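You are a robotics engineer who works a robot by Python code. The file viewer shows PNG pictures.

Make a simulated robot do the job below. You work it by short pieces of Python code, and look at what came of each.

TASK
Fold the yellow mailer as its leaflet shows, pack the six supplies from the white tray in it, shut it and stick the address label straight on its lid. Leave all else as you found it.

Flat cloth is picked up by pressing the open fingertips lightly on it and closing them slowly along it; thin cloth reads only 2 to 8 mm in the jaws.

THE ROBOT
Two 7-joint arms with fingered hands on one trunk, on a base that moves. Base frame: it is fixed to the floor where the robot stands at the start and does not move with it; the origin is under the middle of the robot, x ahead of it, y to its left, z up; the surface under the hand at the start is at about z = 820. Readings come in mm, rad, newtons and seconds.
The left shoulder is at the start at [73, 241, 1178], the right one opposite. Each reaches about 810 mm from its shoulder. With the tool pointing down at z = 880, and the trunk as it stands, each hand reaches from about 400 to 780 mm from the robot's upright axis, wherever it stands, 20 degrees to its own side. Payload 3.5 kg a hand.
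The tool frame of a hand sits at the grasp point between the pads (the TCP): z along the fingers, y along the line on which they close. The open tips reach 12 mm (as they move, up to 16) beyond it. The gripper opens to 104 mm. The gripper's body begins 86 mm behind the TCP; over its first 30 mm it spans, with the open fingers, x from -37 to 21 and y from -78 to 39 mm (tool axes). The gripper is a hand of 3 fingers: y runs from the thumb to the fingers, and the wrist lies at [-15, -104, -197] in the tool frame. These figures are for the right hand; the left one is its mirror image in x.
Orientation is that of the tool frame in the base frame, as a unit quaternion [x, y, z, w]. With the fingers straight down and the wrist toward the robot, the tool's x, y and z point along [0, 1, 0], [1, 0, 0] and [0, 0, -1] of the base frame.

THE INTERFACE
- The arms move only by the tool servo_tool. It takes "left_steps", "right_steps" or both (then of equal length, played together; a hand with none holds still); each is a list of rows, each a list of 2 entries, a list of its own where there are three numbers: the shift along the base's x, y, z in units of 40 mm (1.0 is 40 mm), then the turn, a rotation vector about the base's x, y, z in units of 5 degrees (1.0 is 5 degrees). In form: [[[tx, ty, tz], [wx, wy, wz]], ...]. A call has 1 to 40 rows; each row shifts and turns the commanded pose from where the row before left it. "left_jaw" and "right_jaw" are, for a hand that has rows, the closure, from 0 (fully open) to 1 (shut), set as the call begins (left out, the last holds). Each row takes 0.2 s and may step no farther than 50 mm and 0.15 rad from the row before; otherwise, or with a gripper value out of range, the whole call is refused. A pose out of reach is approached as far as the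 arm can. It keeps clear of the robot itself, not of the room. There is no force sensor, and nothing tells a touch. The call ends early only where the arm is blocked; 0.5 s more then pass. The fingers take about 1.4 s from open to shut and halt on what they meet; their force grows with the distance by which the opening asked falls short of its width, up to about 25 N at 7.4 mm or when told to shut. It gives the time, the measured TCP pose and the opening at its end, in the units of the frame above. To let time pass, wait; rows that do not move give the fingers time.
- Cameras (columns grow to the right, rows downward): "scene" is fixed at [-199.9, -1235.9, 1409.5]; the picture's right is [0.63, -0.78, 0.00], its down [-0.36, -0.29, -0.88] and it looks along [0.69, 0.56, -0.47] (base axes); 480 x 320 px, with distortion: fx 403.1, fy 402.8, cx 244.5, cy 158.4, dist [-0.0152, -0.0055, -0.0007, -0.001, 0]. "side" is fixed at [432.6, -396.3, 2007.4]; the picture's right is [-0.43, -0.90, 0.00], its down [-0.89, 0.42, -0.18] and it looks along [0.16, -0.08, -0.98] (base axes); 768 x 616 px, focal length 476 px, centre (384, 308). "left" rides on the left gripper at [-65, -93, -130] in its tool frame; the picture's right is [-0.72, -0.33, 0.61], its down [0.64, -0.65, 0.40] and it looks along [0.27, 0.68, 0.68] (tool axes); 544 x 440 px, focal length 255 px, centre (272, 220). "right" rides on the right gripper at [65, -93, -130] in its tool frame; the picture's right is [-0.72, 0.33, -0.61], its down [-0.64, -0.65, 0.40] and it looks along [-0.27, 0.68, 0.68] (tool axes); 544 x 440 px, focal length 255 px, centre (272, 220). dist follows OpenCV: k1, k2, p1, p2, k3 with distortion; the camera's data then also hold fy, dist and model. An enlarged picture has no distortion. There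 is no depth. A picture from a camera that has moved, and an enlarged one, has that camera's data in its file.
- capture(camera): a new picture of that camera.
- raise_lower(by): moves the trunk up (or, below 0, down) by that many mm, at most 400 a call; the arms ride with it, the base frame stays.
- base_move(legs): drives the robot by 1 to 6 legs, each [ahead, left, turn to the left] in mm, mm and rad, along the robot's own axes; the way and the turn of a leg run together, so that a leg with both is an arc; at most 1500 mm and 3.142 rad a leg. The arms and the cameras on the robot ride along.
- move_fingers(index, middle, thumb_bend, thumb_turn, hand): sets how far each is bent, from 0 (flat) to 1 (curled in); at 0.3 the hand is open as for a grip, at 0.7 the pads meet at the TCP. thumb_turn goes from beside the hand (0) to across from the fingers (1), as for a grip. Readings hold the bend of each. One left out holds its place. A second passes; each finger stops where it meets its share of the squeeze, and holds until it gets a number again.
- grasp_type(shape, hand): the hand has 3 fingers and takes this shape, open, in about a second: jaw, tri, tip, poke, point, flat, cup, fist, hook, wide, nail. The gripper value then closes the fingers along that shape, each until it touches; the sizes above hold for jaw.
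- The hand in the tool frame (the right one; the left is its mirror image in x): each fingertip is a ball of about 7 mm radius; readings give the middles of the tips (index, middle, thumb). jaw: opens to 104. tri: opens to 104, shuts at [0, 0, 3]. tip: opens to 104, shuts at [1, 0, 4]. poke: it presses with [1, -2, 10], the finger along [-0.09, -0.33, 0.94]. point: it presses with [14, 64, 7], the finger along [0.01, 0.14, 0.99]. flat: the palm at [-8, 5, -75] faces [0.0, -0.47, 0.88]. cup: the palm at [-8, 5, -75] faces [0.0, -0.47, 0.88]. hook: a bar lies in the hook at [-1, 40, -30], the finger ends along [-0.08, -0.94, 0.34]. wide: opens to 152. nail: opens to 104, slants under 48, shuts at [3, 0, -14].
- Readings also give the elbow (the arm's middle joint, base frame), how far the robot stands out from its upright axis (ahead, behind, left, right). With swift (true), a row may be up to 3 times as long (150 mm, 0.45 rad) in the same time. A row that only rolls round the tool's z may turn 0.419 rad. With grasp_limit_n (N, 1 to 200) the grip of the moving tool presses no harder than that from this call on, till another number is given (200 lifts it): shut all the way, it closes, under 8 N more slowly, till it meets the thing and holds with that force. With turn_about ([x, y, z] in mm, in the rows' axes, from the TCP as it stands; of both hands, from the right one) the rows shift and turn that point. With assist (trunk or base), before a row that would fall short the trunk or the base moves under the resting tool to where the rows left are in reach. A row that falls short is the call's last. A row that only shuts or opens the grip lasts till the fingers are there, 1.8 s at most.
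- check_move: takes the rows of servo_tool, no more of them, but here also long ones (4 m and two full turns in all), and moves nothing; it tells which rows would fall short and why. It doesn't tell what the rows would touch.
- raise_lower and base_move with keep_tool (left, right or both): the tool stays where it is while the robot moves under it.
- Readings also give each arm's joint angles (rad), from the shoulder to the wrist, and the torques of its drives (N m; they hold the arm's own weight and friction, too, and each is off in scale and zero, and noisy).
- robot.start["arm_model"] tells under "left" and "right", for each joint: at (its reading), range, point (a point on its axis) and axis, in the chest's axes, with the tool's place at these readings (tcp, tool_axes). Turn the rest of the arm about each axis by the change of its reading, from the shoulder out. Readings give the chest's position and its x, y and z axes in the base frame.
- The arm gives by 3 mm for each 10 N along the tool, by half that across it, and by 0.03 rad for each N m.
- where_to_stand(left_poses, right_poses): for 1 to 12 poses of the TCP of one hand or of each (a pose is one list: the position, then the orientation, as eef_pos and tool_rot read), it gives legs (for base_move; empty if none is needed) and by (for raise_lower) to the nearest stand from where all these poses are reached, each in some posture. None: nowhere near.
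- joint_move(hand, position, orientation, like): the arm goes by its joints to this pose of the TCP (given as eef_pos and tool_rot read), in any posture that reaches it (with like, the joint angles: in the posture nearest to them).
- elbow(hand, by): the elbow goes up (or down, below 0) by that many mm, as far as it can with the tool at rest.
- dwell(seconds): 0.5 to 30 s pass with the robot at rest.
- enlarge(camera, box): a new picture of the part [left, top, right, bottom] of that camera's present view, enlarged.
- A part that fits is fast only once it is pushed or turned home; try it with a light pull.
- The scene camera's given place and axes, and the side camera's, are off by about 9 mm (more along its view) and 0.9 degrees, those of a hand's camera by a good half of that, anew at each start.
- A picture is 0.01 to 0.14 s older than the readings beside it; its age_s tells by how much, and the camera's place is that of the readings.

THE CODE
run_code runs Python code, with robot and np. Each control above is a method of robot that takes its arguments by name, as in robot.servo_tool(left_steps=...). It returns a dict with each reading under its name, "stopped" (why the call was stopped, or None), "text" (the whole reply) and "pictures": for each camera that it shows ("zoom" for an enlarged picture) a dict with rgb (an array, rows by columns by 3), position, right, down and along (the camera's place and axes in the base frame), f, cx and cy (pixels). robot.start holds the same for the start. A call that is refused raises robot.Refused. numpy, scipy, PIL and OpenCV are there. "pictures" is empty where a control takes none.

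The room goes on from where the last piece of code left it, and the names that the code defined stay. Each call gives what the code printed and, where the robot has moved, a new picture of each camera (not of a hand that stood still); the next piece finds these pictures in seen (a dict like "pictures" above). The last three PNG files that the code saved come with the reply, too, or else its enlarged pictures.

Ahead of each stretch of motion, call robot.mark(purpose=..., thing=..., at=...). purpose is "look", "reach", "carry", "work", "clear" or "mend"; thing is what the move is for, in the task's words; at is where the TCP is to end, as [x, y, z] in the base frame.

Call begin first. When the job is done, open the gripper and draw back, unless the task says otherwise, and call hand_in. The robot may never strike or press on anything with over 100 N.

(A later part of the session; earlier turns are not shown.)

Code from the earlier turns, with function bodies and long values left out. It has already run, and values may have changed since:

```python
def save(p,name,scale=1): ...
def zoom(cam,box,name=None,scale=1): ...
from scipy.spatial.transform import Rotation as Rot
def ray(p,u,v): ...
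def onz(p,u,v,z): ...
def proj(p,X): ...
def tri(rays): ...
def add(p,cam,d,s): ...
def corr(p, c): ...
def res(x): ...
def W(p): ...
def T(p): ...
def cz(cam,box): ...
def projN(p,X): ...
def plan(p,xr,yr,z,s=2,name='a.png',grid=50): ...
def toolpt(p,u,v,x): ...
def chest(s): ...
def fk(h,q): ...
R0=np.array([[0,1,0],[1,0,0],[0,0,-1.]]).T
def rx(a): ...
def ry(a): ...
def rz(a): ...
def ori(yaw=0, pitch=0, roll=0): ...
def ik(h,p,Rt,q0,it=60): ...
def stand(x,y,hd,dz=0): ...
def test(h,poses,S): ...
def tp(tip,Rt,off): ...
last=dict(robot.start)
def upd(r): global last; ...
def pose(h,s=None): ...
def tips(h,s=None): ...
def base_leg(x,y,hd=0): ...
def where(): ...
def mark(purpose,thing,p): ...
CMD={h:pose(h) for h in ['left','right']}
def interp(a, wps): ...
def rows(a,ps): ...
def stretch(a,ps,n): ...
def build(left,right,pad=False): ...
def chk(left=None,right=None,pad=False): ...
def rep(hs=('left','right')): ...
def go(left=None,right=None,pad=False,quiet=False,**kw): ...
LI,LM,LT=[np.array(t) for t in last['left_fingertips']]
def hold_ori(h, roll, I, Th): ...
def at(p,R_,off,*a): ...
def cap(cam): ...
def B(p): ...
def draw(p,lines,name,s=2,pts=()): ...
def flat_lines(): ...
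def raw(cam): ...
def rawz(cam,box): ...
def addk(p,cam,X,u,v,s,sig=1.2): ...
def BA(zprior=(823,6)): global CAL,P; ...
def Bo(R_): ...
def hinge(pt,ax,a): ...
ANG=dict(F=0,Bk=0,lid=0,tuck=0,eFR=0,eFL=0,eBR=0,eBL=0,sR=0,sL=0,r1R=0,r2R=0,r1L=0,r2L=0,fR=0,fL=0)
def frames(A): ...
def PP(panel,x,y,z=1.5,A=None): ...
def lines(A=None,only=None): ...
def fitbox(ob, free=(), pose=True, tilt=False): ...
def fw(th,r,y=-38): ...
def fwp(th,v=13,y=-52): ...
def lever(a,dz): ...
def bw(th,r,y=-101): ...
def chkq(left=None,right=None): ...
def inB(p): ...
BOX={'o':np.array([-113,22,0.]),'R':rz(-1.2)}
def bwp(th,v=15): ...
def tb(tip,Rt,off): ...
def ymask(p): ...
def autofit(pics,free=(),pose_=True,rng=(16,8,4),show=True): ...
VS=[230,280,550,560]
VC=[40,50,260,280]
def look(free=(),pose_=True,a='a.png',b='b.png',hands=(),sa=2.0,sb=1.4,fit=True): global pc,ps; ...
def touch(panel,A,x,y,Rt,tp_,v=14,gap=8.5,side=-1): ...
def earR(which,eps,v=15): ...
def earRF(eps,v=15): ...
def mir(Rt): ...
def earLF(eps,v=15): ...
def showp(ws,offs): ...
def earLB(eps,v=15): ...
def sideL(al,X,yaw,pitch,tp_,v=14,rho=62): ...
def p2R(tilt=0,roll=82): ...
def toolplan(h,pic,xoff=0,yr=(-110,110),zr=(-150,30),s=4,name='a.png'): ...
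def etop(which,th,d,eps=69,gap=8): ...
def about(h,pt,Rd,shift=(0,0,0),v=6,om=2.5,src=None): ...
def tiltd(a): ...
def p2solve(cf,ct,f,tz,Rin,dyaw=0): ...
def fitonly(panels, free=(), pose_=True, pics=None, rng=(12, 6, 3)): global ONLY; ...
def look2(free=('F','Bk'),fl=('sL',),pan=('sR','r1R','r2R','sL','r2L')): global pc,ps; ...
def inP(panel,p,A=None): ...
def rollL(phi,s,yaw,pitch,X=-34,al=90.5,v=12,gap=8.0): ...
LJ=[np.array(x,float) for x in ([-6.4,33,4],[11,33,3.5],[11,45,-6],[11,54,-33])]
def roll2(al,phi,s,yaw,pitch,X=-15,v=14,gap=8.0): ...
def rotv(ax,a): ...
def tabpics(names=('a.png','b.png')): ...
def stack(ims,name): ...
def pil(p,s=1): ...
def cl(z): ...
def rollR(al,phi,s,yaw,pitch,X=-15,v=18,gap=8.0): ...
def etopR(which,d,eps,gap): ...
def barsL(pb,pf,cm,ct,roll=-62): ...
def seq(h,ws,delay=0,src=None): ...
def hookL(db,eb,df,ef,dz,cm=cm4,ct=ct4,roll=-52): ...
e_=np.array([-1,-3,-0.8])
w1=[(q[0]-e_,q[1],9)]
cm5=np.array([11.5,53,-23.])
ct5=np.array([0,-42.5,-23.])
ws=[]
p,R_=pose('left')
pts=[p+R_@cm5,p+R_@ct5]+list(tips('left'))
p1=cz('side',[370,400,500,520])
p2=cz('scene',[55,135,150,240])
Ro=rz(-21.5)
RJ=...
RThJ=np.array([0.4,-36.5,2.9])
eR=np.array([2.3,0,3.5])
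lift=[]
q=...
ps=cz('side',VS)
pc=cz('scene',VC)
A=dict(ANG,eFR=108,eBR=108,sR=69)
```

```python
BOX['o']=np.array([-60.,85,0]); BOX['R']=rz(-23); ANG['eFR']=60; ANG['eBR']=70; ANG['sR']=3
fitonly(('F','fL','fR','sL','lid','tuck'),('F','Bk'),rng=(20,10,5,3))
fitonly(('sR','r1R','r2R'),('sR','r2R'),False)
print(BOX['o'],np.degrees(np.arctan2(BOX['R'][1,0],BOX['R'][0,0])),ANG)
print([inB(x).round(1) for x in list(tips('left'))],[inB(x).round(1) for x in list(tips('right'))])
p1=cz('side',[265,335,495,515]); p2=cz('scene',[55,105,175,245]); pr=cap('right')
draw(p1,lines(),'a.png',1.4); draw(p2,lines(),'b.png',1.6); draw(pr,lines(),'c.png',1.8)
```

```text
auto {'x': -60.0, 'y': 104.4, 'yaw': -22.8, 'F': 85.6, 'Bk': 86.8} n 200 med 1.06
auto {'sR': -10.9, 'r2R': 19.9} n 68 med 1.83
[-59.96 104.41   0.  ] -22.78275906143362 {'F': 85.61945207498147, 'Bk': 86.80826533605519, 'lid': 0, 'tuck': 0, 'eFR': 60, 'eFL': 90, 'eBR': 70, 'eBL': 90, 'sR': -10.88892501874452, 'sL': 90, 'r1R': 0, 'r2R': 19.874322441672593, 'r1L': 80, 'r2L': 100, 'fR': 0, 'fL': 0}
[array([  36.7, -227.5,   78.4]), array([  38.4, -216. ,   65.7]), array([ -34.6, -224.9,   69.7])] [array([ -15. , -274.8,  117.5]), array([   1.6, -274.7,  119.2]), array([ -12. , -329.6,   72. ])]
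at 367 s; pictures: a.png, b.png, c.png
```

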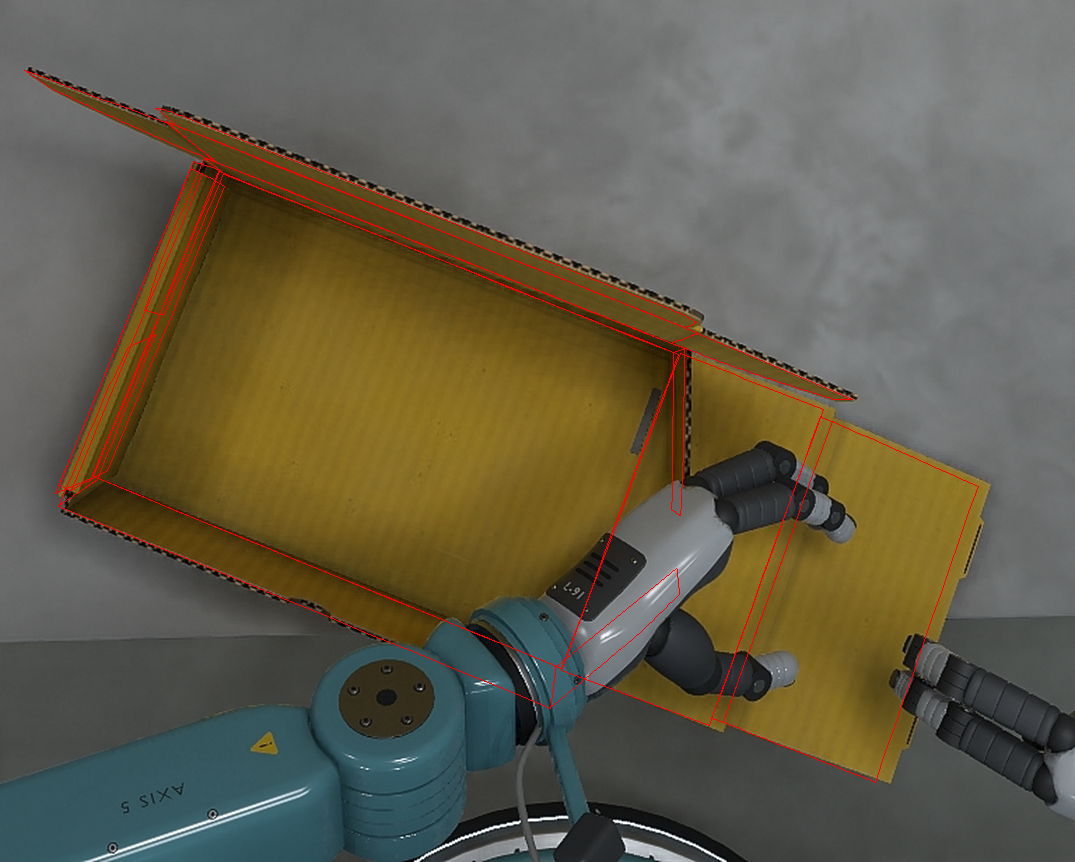

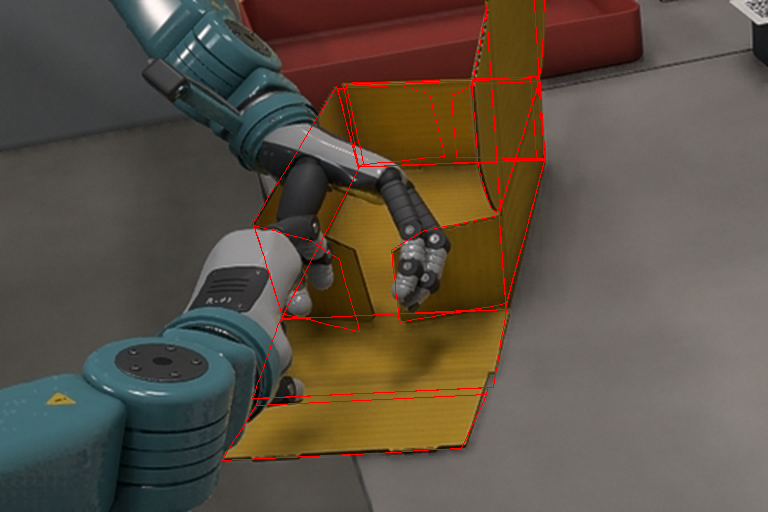

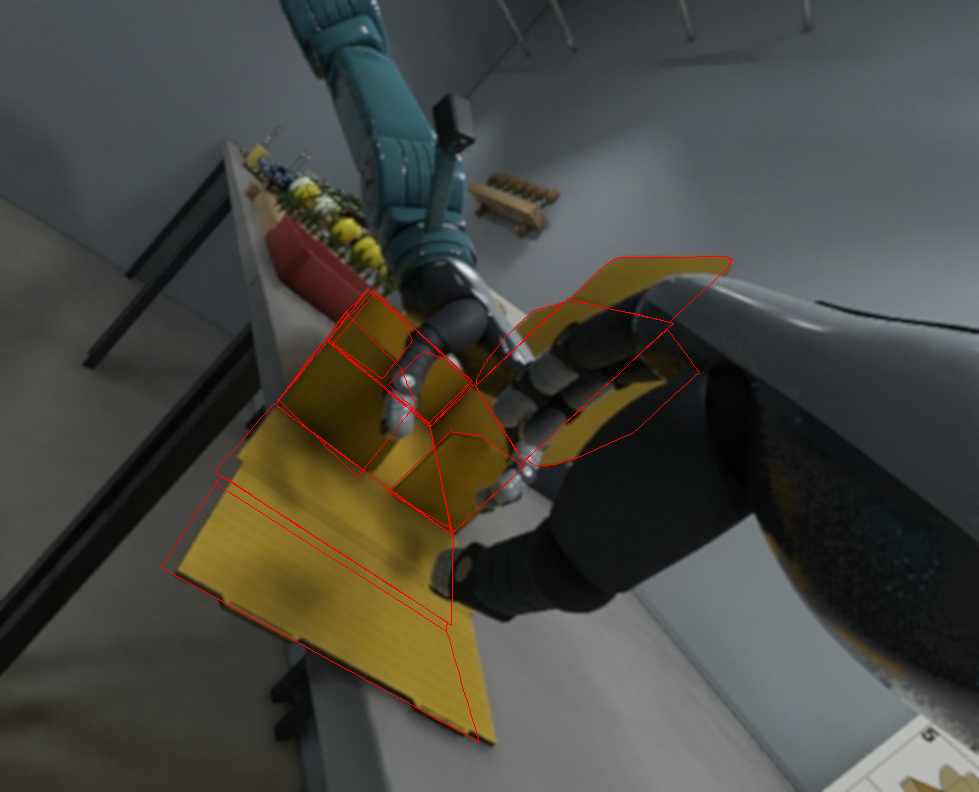

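```python
ANG.update(sR=3,r1R=1,r2R=1,eFR=70,eBR=70)
fitonly(('sR','r1R','r2R'),('sR',),False,rng=(6,3))
print(ANG)
pl=cap('left')
draw(p1,lines(),'a.png',1.2); draw(p2,lines(),'b.png',1.6); draw(pl,lines(),'c.png',1.6)
```

```text
auto {'sR': -1.6} n 69 med 2.35
{'F': 85.61945207498147, 'Bk': 86.80826533605519, 'lid': 0, 'tuck': 0, 'eFR': 70, 'eFL': 90, 'eBR': 70, 'eBL': 90, 'sR': -1.6294037066777267, 'sL': 90, 'r1R': 1, 'r2R': 1, 'r1L': 80, 'r2L': 100, 'fR': 0, 'fL': 0}
at 367 s; pictures: a.png, b.png, c.png
```

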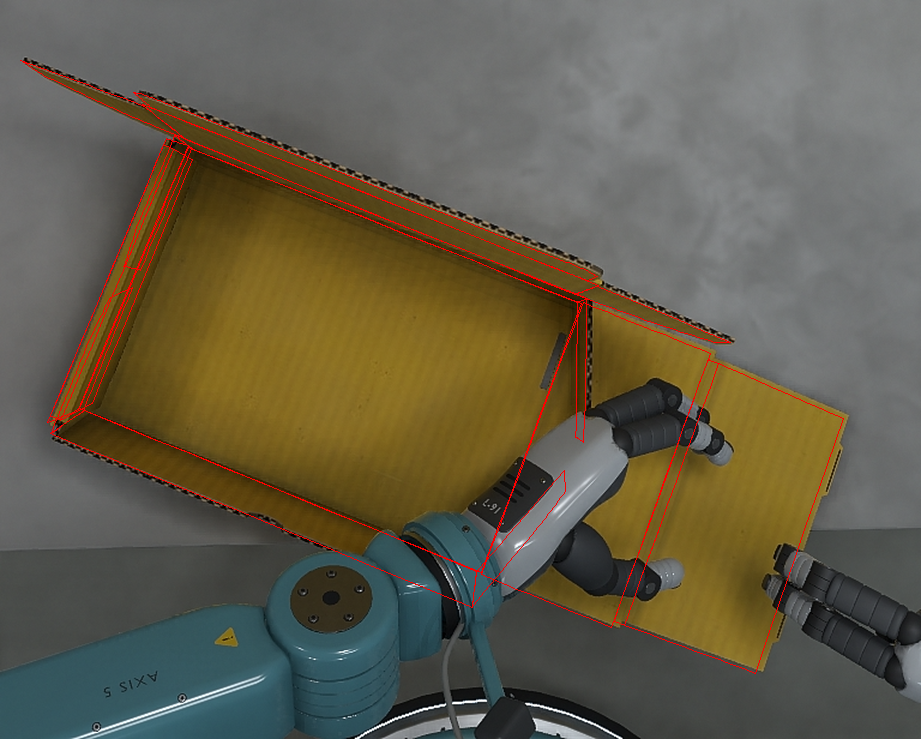

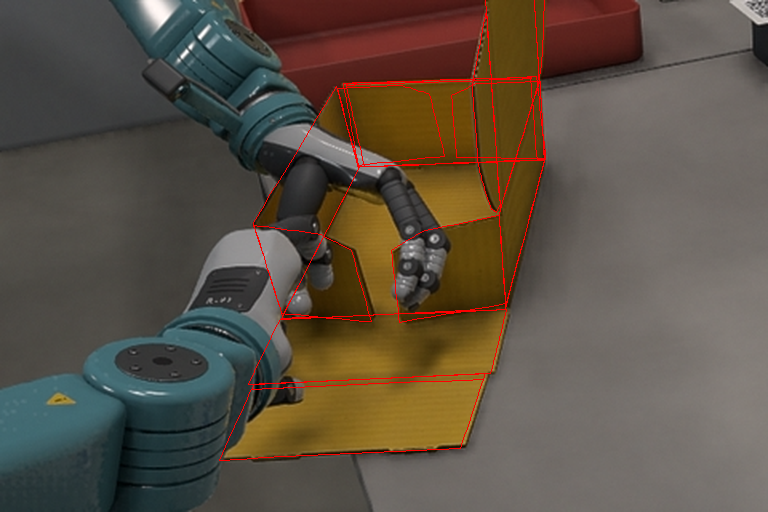

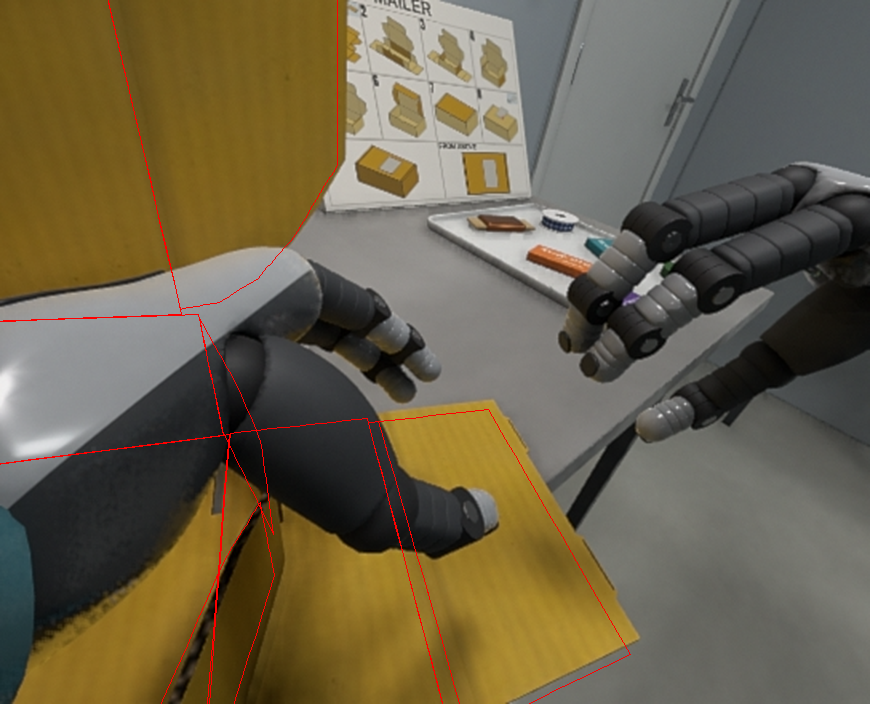

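```python
ANG.update(sR=0,r1R=0,r2R=0); BOX['o']=np.array([-60.3,103.3,0])
def hookL(db,eb,df,ef,dz,cm,ct,roll):
    a=np.radians(90+roll); n=BOX['R']@np.array([0,-np.sin(a),np.cos(a)])
    return barsL(etopR('B',db,eb,dz)+8*n,etopR('F',df,ef,dz)+9.5*n,cm,ct,roll)
e_=np.array([-1,-2.2,-1.5])
q=hookL(45,70,43,70,2,cm5,ct5,-55); q2=hookL(45,73,43,73,0,cm5,ct5,-55)
wl1=[(q[0]-e_+BOX['R']@[0,-12,0],q[1],22),(q2[0]-e_,q2[1],7)]
showp([CMD['left']]+wl1,[cm5,ct5,np.array([11,35,4]),np.array([0,-36,3]),np.array([11,33,-80]),np.array([0,-44,-50])])
q0=rollR(0,0,27,62,78,-50,16); q0=(q0[0]-eR,q0[1])
p,R_=CMD['right']
Rm=Bo(ori(66,66))
wr1=[(B((-70,-345,60)),Rm,30),(B((-118,-338,-45)),q0[1],32),(B((-105,-295,-84)),q0[1],30),(q0[0]+[0,0,-9],q0[1],22)]
showp(wr1,RJ+[RThJ]); print([(w[0]+w[1]@RJ[1]).round(0) for w in wr1])
chk(left=wl1,right=wr1,pad=True)
```

```text
span 96.2 95.7
span 96.2 94.3
[[54.0, -191.0, 85.0], [-42.0, -200.0, 88.0], [38.0, -213.0, 67.0], [-34.0, -221.0, 72.0], [31.0, -147.0, 119.0], [-45.0, -179.0, 104.0]]
[[46.0, -157.0, 91.0], [-50.0, -157.0, 93.0], [28.0, -178.0, 75.0], [-44.0, -178.0, 79.0], [27.0, -109.0, 122.0], [-51.0, -135.0, 108.0]]
[[46.0, -142.0, 89.0], [-50.0, -143.0, 91.0], [28.0, -164.0, 73.0], [-44.0, -164.0, 77.0], [27.0, -95.0, 121.0], [-51.0, -120.0, 106.0]]
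[[-68.0, -326.0, 90.0], [-53.0, -333.0, 92.0], [-55.0, -337.0, 106.0], [-63.0, -357.0, 124.0], [-84.0, -404.0, 123.0], [-75.0, -356.0, 25.0]]
[[-118.0, -325.0, -12.0], [-103.0, -333.0, -10.0], [-107.0, -340.0, 3.0], [-118.0, -362.0, 16.0], [-142.0, -406.0, 4.0], [-121.0, -342.0, -81.0]]
[[-105.0, -282.0, -51.0], [-90.0, -290.0, -49.0], [-94.0, -297.0, -36.0], [-105.0, -319.0, -23.0], [-129.0, -363.0, -35.0], [-108.0, -299.0, -120.0]]
[[-59.0, -244.0, -47.0], [-45.0, -252.0, -46.0], [-48.0, -259.0, -32.0], [-60.0, -281.0, -19.0], [-83.0, -325.0, -31.0], [-62.0, -261.0, -117.0]]
[array([-238., -183.,   92.]), array([-284., -164.,  -10.]), array([-256., -129.,  -49.]), array([-199., -111.,  -46.])]
14 rows: every row is in reach
at 367 s; pictures: scene, side
```

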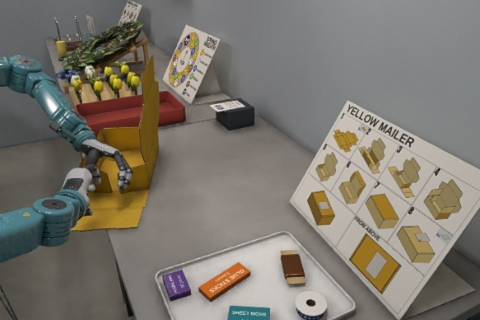

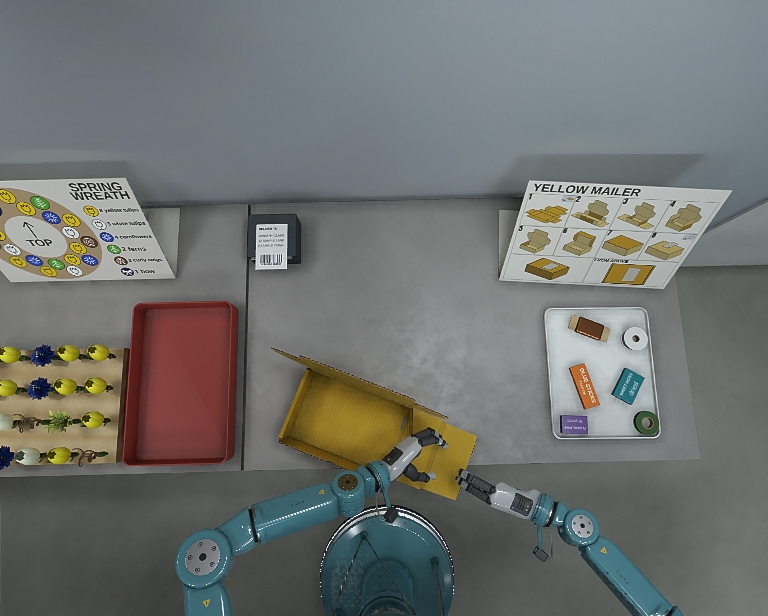

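```python
mark('mend','right ears and side wall of the mailer',wl1[-1][0])
r=go(left=wl1,right=wr1,pad=True)
cm6=np.array([11.5,48.5,-22.]); ct6=np.array([0,-38.5,-22.])
ANG.update(F=88.5,Bk=88.5)
ws=[]
for eb,ef,dz,ro in ((82,82,0,-55),(94,94,-0.5,-57),(108,108,-1,-60),(108,108,-7,-63)):
    q=hookL(45,eb,43,ef,dz,cm6,ct6,ro); ws.append((q[0]-e_,q[1],6))
ws[-1]=ws[-1][:2]+(3,)
showp(ws,[cm6,ct6])
mark('work','right ears of the mailer',ws[-1][0])
r=go(left=ws,left_jaw=0.54)
p,R_=pose('left'); pts=[p+R_@cm6,p+R_@ct6]+list(tips('left')); print([inB(x).round(1) for x in pts])
p1=cz('side',[340,380,490,510]); p2=cz('scene',[55,120,175,245])
A=dict(ANG,eFR=108,eBR=108)
draw(p1,lines(A),'a.png',1.0,pts); draw(p2,lines(A),'b.png',1.6,pts)
```

```text
left tcp [-132.95  -45.97   79.6 ] err [-1.92 -0.84 -1.52] rot [ 0.84 -0.81  0.76] w 56.4 elbow [-277.22  368.78  308.3 ] 
   tips [[-104.9, -67.8, 85.0], [-98.2, -59.1, 71.7], [-166.8, -32.1, 75.0]] q [1.583, 0.449, -2.0, 1.573, 0.618, 0.077, 1.874]
right tcp [-214.35 -110.64  -77.7 ] err [ 0.22 -0.33  2.55] rot [-0.98 -0.17 -0.37] w 58.0 elbow [-542.99 -321.88   74.5 ] 
   tips [[-209.4, -98.5, -44.9], [-199.0, -111.3, -42.9], [-218.2, -113.9, -114.0]] q [0.103, 0.398, -0.635, 1.056, 0.129, 1.21, 0.199]
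span 87.8 84.9
span 87.8 84.3
span 87.8 88.4
span 87.8 88.4
[[43.0, -135.0, 88.0], [-45.0, -136.0, 89.0]]
[[43.0, -126.0, 88.0], [-45.0, -127.0, 89.0]]
[[43.0, -115.0, 87.0], [-45.0, -116.0, 89.0]]
[[43.0, -114.0, 81.0], [-45.0, -116.0, 83.0]]
left tcp [-119.3   -22.92   77.1 ] err [-0.11 -2.43  0.4 ] rot [ 0.59 -1.41  0.81] w 45.8 elbow [-289.83  384.35  288.3 ] 
   tips [[-94.9, -41.0, 84.5], [-90.3, -34.9, 70.1], [-148.1, -13.6, 74.4]] q [1.504, 0.496, -1.979, 1.471, 0.623, 0.283, 1.868]
[array([  43.4, -116. ,   83.2]), array([ -44.3, -118.6,   82.9]), array([  24. , -146.4,   84.5]), array([  25.9, -139. ,   70.1]), array([ -35.7, -141.8,   74.4])]
at 372 s; pictures: scene, right, left, side, a.png, b.png
```

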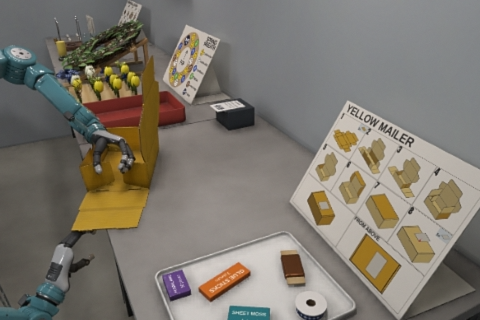

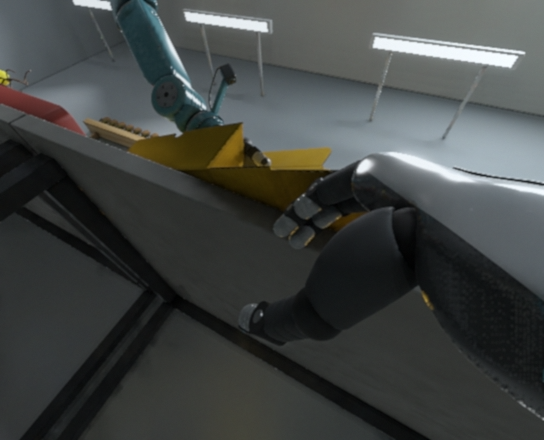

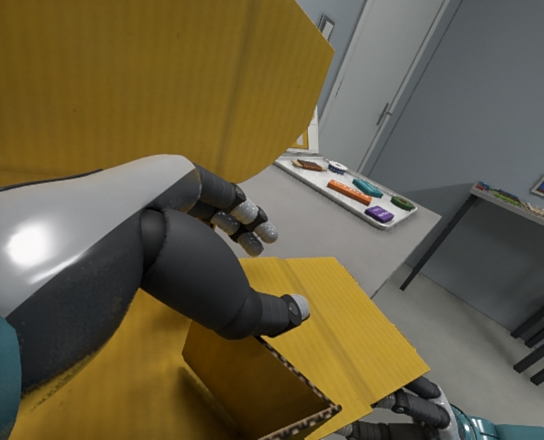

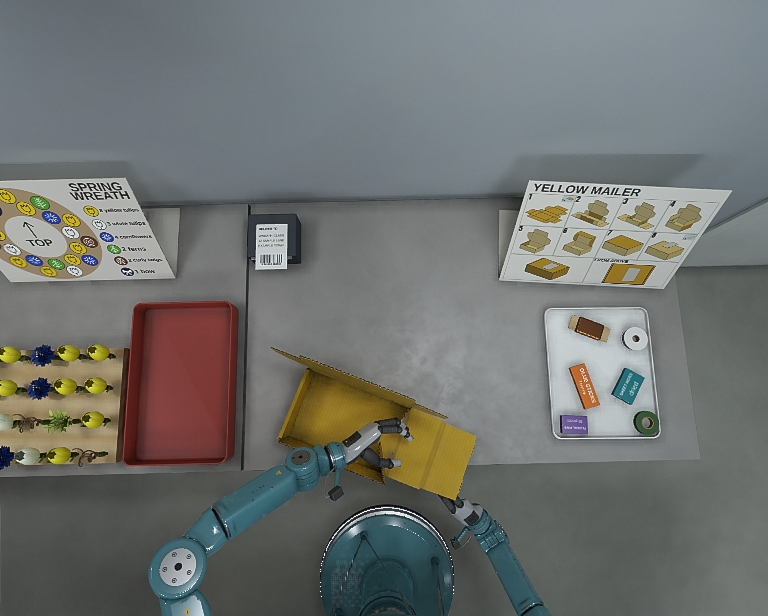

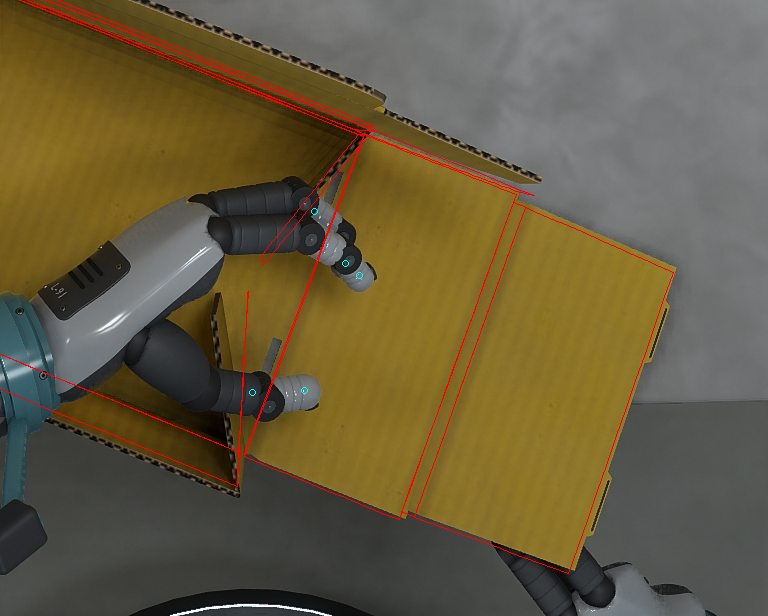

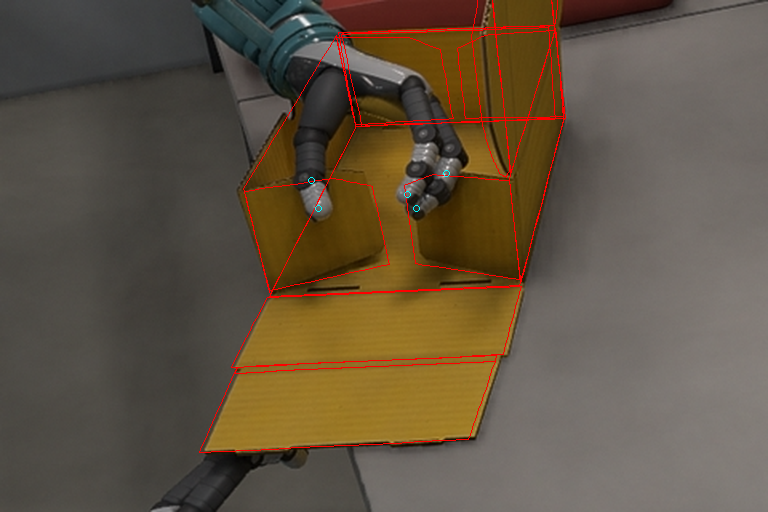

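```python
ANG.update(F=85.8,Bk=87)
p,R_=CMD['left']; wl2=[(p+BOX['R']@[0,-2,-5.5],R_,2.8)]
lift=[]
for al,s,yw,pt,X in ((0,27,62,78,-50),(18,30,65,72,-48),(35,34,70,64,-45)):
    q=rollR(al,0,s,yw,pt,X,14); lift.append((q[0]-[0.3,0,2.5],q[1],14))
showp(lift,RJ+[RThJ])
mark('work','right side wall of the mailer',lift[-1][0])
r=go(left=wl2,right=seq('right',lift,1),pad=True)
ps=cz('side',[265,335,495,515]);pc=cz('scene',[55,105,175,245])
A=dict(ANG,eFR=120,eBR=113,sR=35)
draw(ps,lines(A),'a.png',1.2); draw(pc,lines(A),'b.png',1.6)
```

```text
[[-58.0, -243.0, -37.0], [-43.0, -251.0, -36.0], [-46.0, -258.0, -22.0], [-58.0, -280.0, -9.0], [-81.0, -324.0, -21.0], [-60.0, -260.0, -107.0]]
[[-56.0, -249.0, 9.0], [-41.0, -256.0, 10.0], [-43.0, -262.0, 24.0], [-53.0, -283.0, 40.0], [-75.0, -330.0, 33.0], [-61.0, -273.0, -59.0]]
[[-53.0, -241.0, 52.0], [-37.0, -247.0, 53.0], [-39.0, -251.0, 68.0], [-46.0, -270.0, 87.0], [-63.0, -319.0, 87.0], [-59.0, -273.0, -12.0]]
left tcp [-119.21  -25.29   73.  ] err [ 0.76 -2.96  1.8 ] rot [ 0.59 -1.77  0.84] w 46.7 elbow [-291.28  377.42  286.  ] 
   tips [[-94.8, -43.4, 80.5], [-90.0, -37.7, 65.9], [-148.0, -16.0, 70.2]] q [1.485, 0.492, -1.967, 1.463, 0.62, 0.279, 1.848]
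right tcp [-212.14 -116.67   24.  ] err [-0.92 -0.25  1.59] rot [-0.91 -0.54 -0.34] w 57.5 elbow [-566.44 -426.26  132.4 ] 
   tips [[-203.8, -98.4, 53.1], [-191.5, -108.8, 53.1], [-221.3, -126.7, -10.0]] q [-0.016, 0.798, -0.578, 1.822, 0.195, 0.56, 0.332]
at 374 s; pictures: scene, right, left, side, a.png, b.png
```

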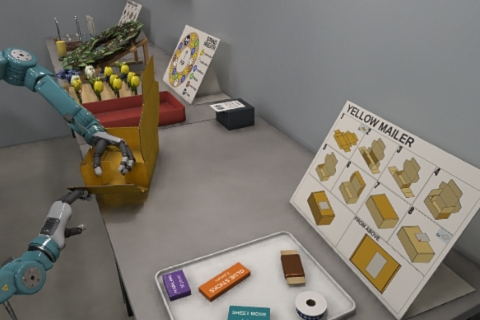

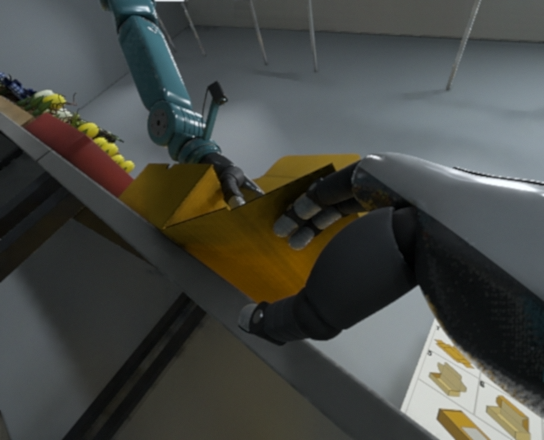

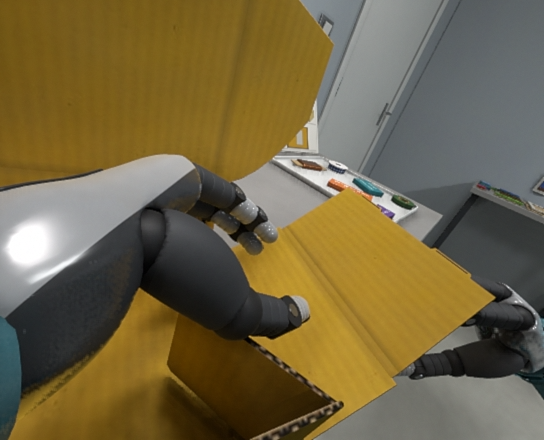

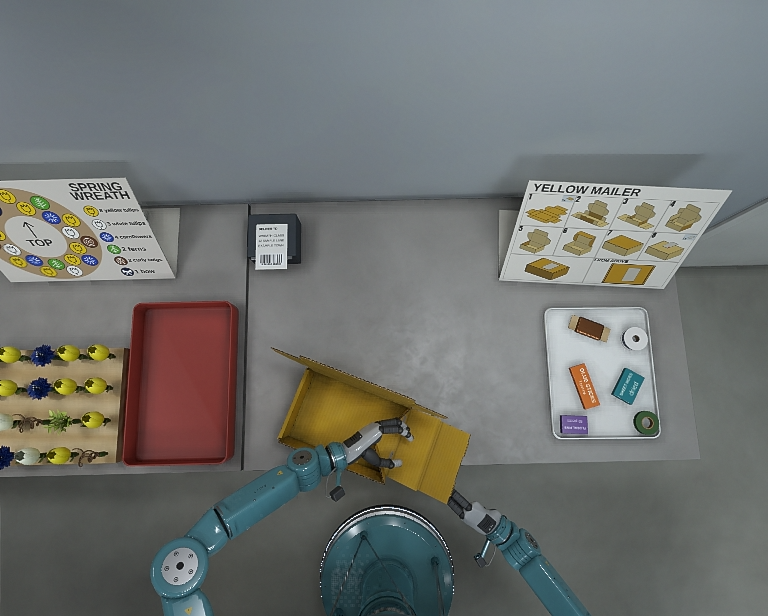

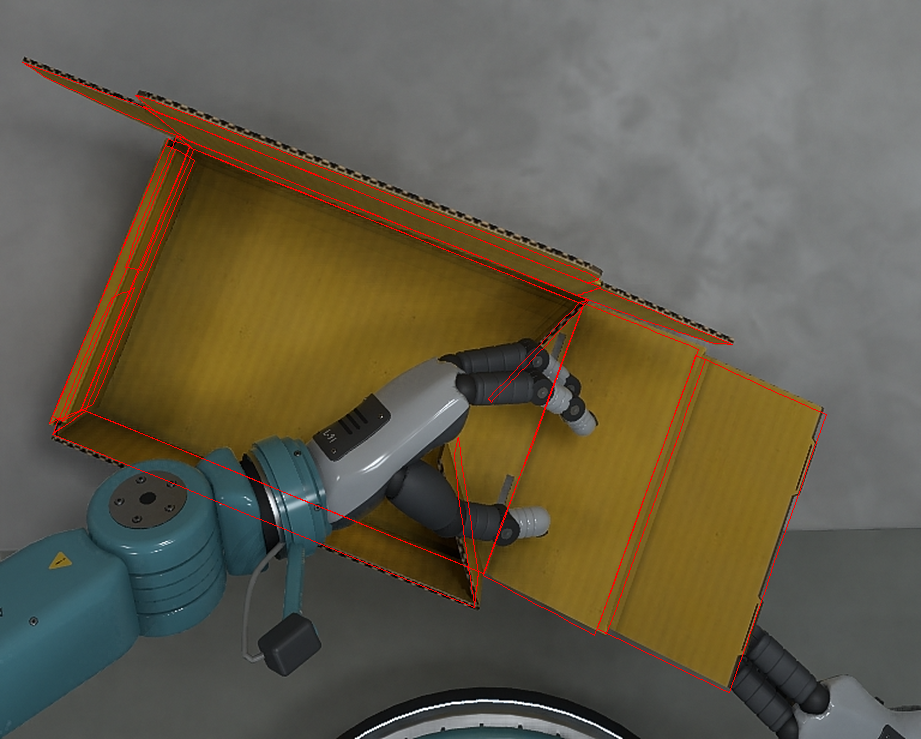

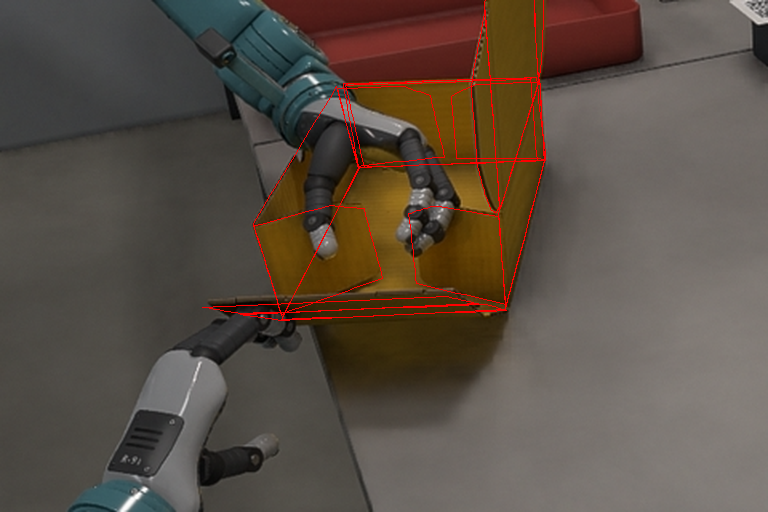

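```python
lift2=[]
for al,s,yw,pt,X in ((52,38,76,54,-40),(70,42,82,41,-33)):
    q=rollR(al,0,s,yw,pt,X,14); lift2.append((q[0]-[0,0,2],q[1],14))
mark('work','right side wall of the mailer',lift2[-1][0])
r=go(right=lift2); rep(['left'])
ps=cz('side',[265,335,495,515]);pc=cz('scene',[55,105,175,245])
A=dict(ANG,eFR=125,eBR=120,sR=66,r1R=6,r2R=6)
draw(ps,lines(A),'a.png',1.2); draw(pc,lines(A),'b.png',1.6)
print(LI,LM,LT,LJ)
```

```text
right tcp [-180.68  -83.5    99.5 ] err [ 0.3  -1.37  1.62] rot [-0.8  -0.83 -0.07] w 57.9 elbow [-436.89 -483.62  260.4 ] 
   tips [[-171.3, -55.5, 118.9], [-156.3, -63.3, 120.8], [-193.8, -105.7, 73.5]] q [0.979, 1.138, -1.358, 2.114, 0.201, 0.031, 0.841]
left tcp [-119.34  -25.24   72.8 ] err [ 0.62 -2.91  1.6 ] rot [ 0.59 -1.77  0.84] w 46.7 elbow [-292.38  380.54  282.  ] 
   tips [[-95.0, -43.3, 80.3], [-90.1, -37.6, 65.7], [-148.2, -15.9, 70.0]] q [1.485, 0.492, -1.965, 1.463, 0.62, 0.279, 1.848]
[-6.4 57.9  2.9] [10.9 59.1  4.1] [  0.  -59.2   2.1] [array([-6.4, 33. ,  4. ]), array([11. , 33. ,  3.5]), array([11., 45., -6.]), array([ 11.,  54., -33.])]
at 377 s; pictures: scene, right, side, a.png, b.png
```

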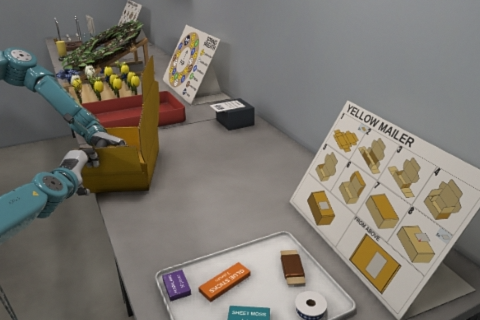

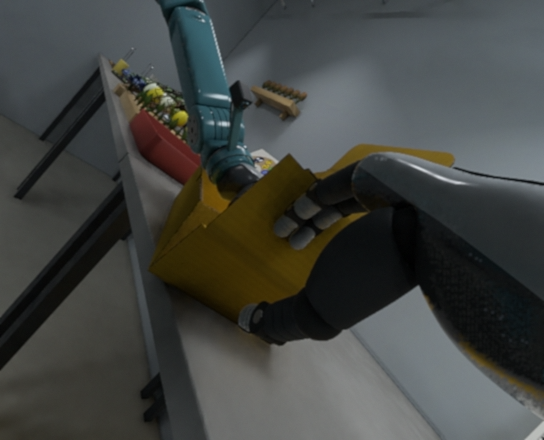

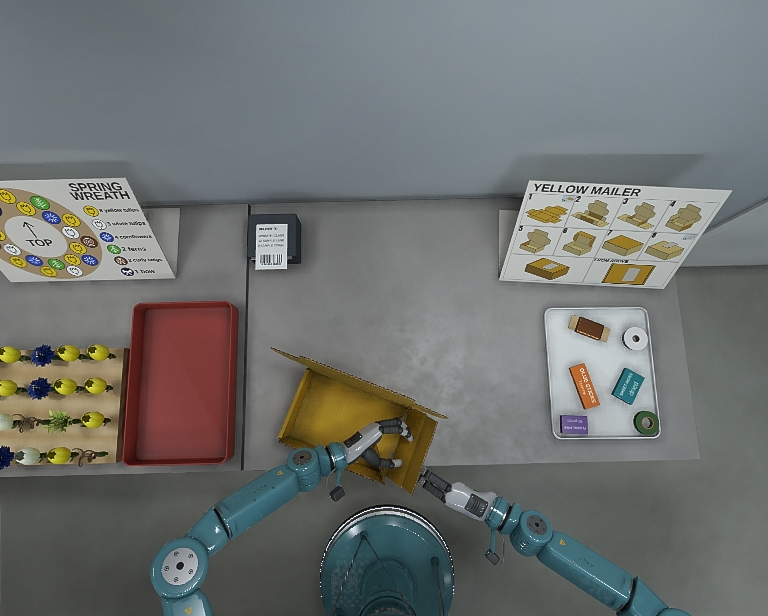

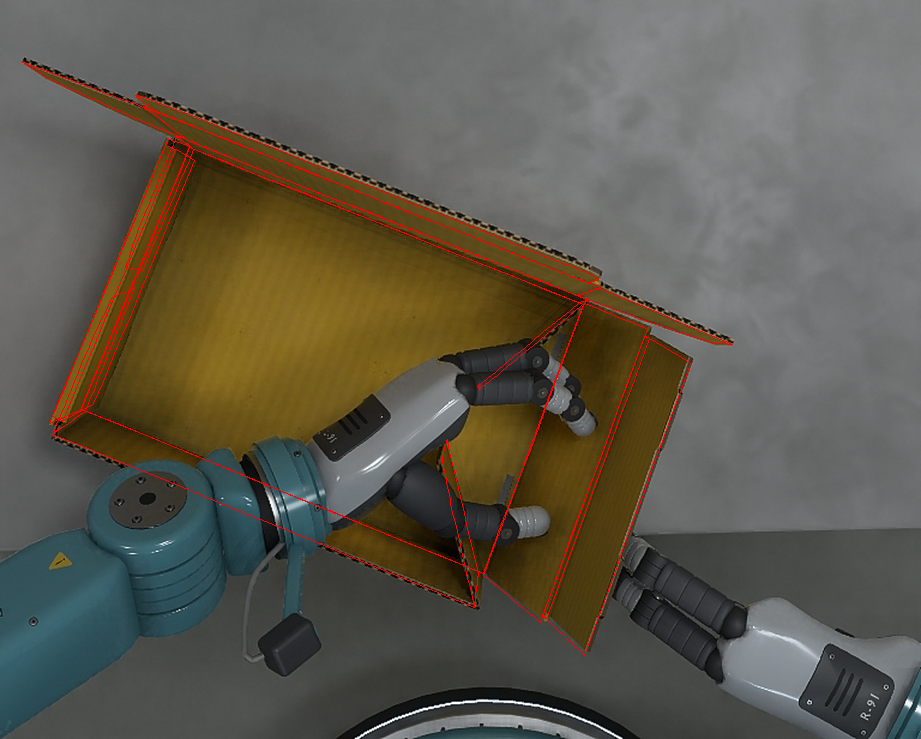

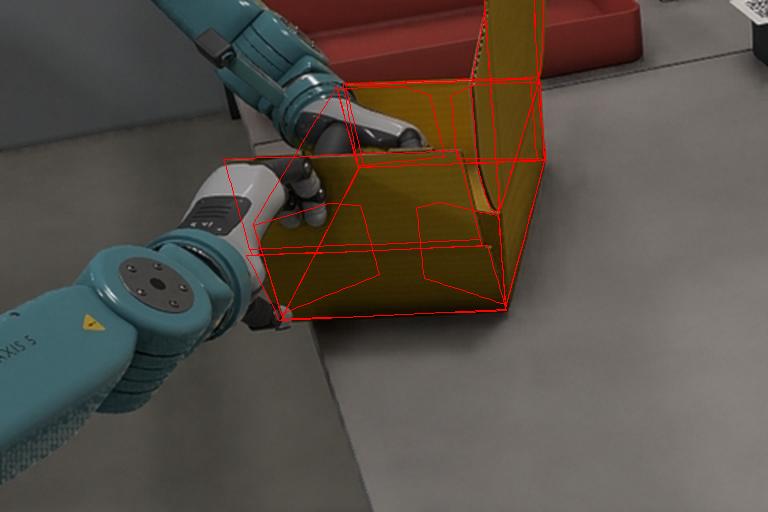

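```python
ANG.update(sR=66,r1R=6,r2R=6)
p,R_=CMD['left']
def holdL(yaw,roll,X,Y,z):
    Rh=Bo(rz(yaw+90)@hold_ori('left',roll,LM if roll<0 else LI,LT)); c=((LM if roll<0 else LI)+LT)/2
    return (B((X,Y,z))-Rh@c,Rh)
for yaw,roll,X in ((-90,0,-10),(-90,15,-10),(-75,15,-10),(-65,10,-10),(-55,10,-5)):
    h1=holdL(yaw,roll,X,42,110); h2=holdL(yaw,roll,X,42,3)
    ws=[(p+[0,0,34],R_,12),(h1[0],h1[1],30),(h2[0],h2[1],22)]
    print(yaw,roll,chkq(left=ws)); showp([h2],[LI,LM,LT,np.array([-65,-93,-130]),np.array([15,-104,-197]),np.array([11,75,-40])])
```

```text
-90 0 every row is in reach
[[-10.0, -17.0, 3.0], [7.0, -17.0, 2.0], [-10.0, 101.0, 3.0], [-77.0, 132.0, 135.0], [2.0, 148.0, 202.0], [8.0, -32.0, 46.0]]
-90 15 every row is in reach
[[-10.0, -17.0, 3.0], [7.0, -17.0, 6.0], [-10.0, 101.0, 3.0], [-109.0, 132.0, 113.0], [-49.0, 148.0, 198.0], [-3.0, -32.0, 49.0]]
-75 15 every row is in reach
[[5.0, -15.0, 3.0], [22.0, -10.0, 6.0], [-25.0, 99.0, 3.0], [-128.0, 103.0, 113.0], [-75.0, 134.0, 198.0], [16.0, -28.0, 49.0]]
-65 10 every row is in reach
[[15.0, -11.0, 3.0], [31.0, -4.0, 5.0], [-35.0, 95.0, 3.0], [-128.0, 86.0, 121.0], [-75.0, 128.0, 201.0], [31.0, -21.0, 49.0]]
-55 10 every row is in reach
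[[29.0, -6.0, 3.0], [43.0, 4.0, 5.0], [-39.0, 90.0, 3.0], [-129.0, 65.0, 121.0], [-84.0, 116.0, 201.0], [46.0, -13.0, 49.0]]
at 377 s; pictures: scene, side
```

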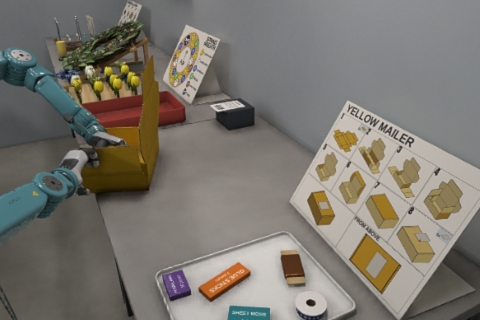

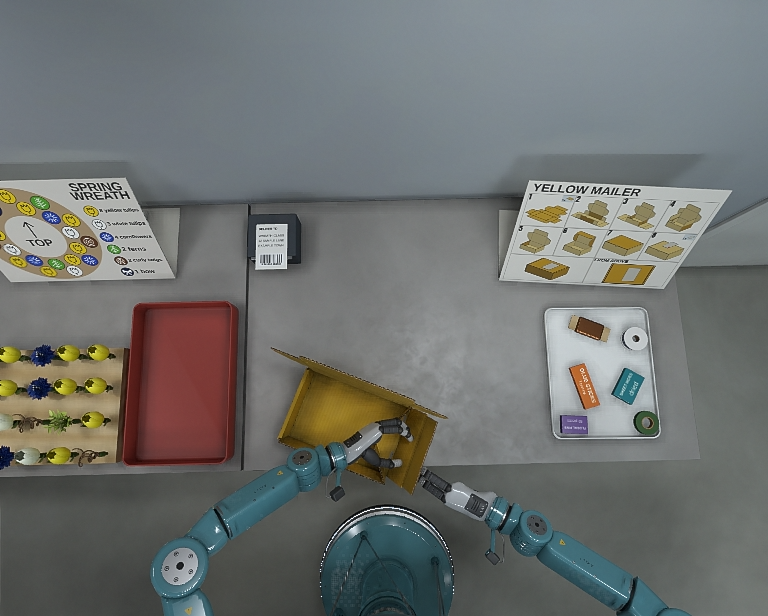

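```python
q=rollR(44,0,37,76,54,-38,12); wb=[(q[0]-[0,0,2],q[1],14)]
p,R_=CMD['left']
a=seq('right',wb); b=seq('left',[(p+[0,0,10],R_,5),(p+[0,0,38],R_,14)],len(a)-1)
mark('clear','right ears of the mailer',b[-1][0])
r=go(left=b,right=a,pad=True,quiet=True)
h1=holdL(-90,8,-8,44,100)
ws=[(h1[0],h1[1],30)]
mark('reach','floor of the mailer, to hold it',h1[0])
r=go(left=ws,left_jaw=0.1); rep(['right'])
ps=cz('side',[265,335,495,515]);pc=cz('scene',[55,105,175,245])
ANG.update(sR=42,r1R=2,r2R=2,eFR=86,eBR=86)
fitonly(('F','fL','fR','sL','lid','tuck'),('F','Bk'))
draw(ps,lines(),'a.png',1.2); draw(pc,lines(),'b.png',1.6); print(last['left_fingertips'])
```

```text
left tcp [-49.21 142.78 102.1 ] err [-1.03 -2.66 -0.83] rot [-1.1 -0.9 -0.5] w 93.6 elbow [-272.1   354.19  392.5 ] 
   tips [[-72.3, 94.4, 98.7], [-56.6, 88.7, 100.8], [-30.2, 194.3, 97.6]] q [1.88, 0.382, -2.201, 1.016, -0.363, 1.066, 1.319]
right tcp [-200.12 -118.43   46.2 ] err [ 3.1  -0.6   0.71] rot [-0.96 -0.53 -0.18] w 57.4 elbow [-525.75 -465.51  184.4 ] 
   tips [[-190.8, -95.6, 71.5], [-176.9, -105.5, 73.1], [-211.6, -134.0, 15.1]] q [0.183, 1.007, -0.723, 1.951, 0.209, 0.358, 0.503]
auto {'x': -53.9, 'y': 118.3, 'yaw': -24.0, 'F': 85.9, 'Bk': 86.8} n 140 med 0.67
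[[-5.6, 53.3, 4.0], [11.2, 53.2, 4.6], [-0.5, -55.0, 3.0]]
at 382 s; pictures: scene, right, left, side, a.png, b.png
```

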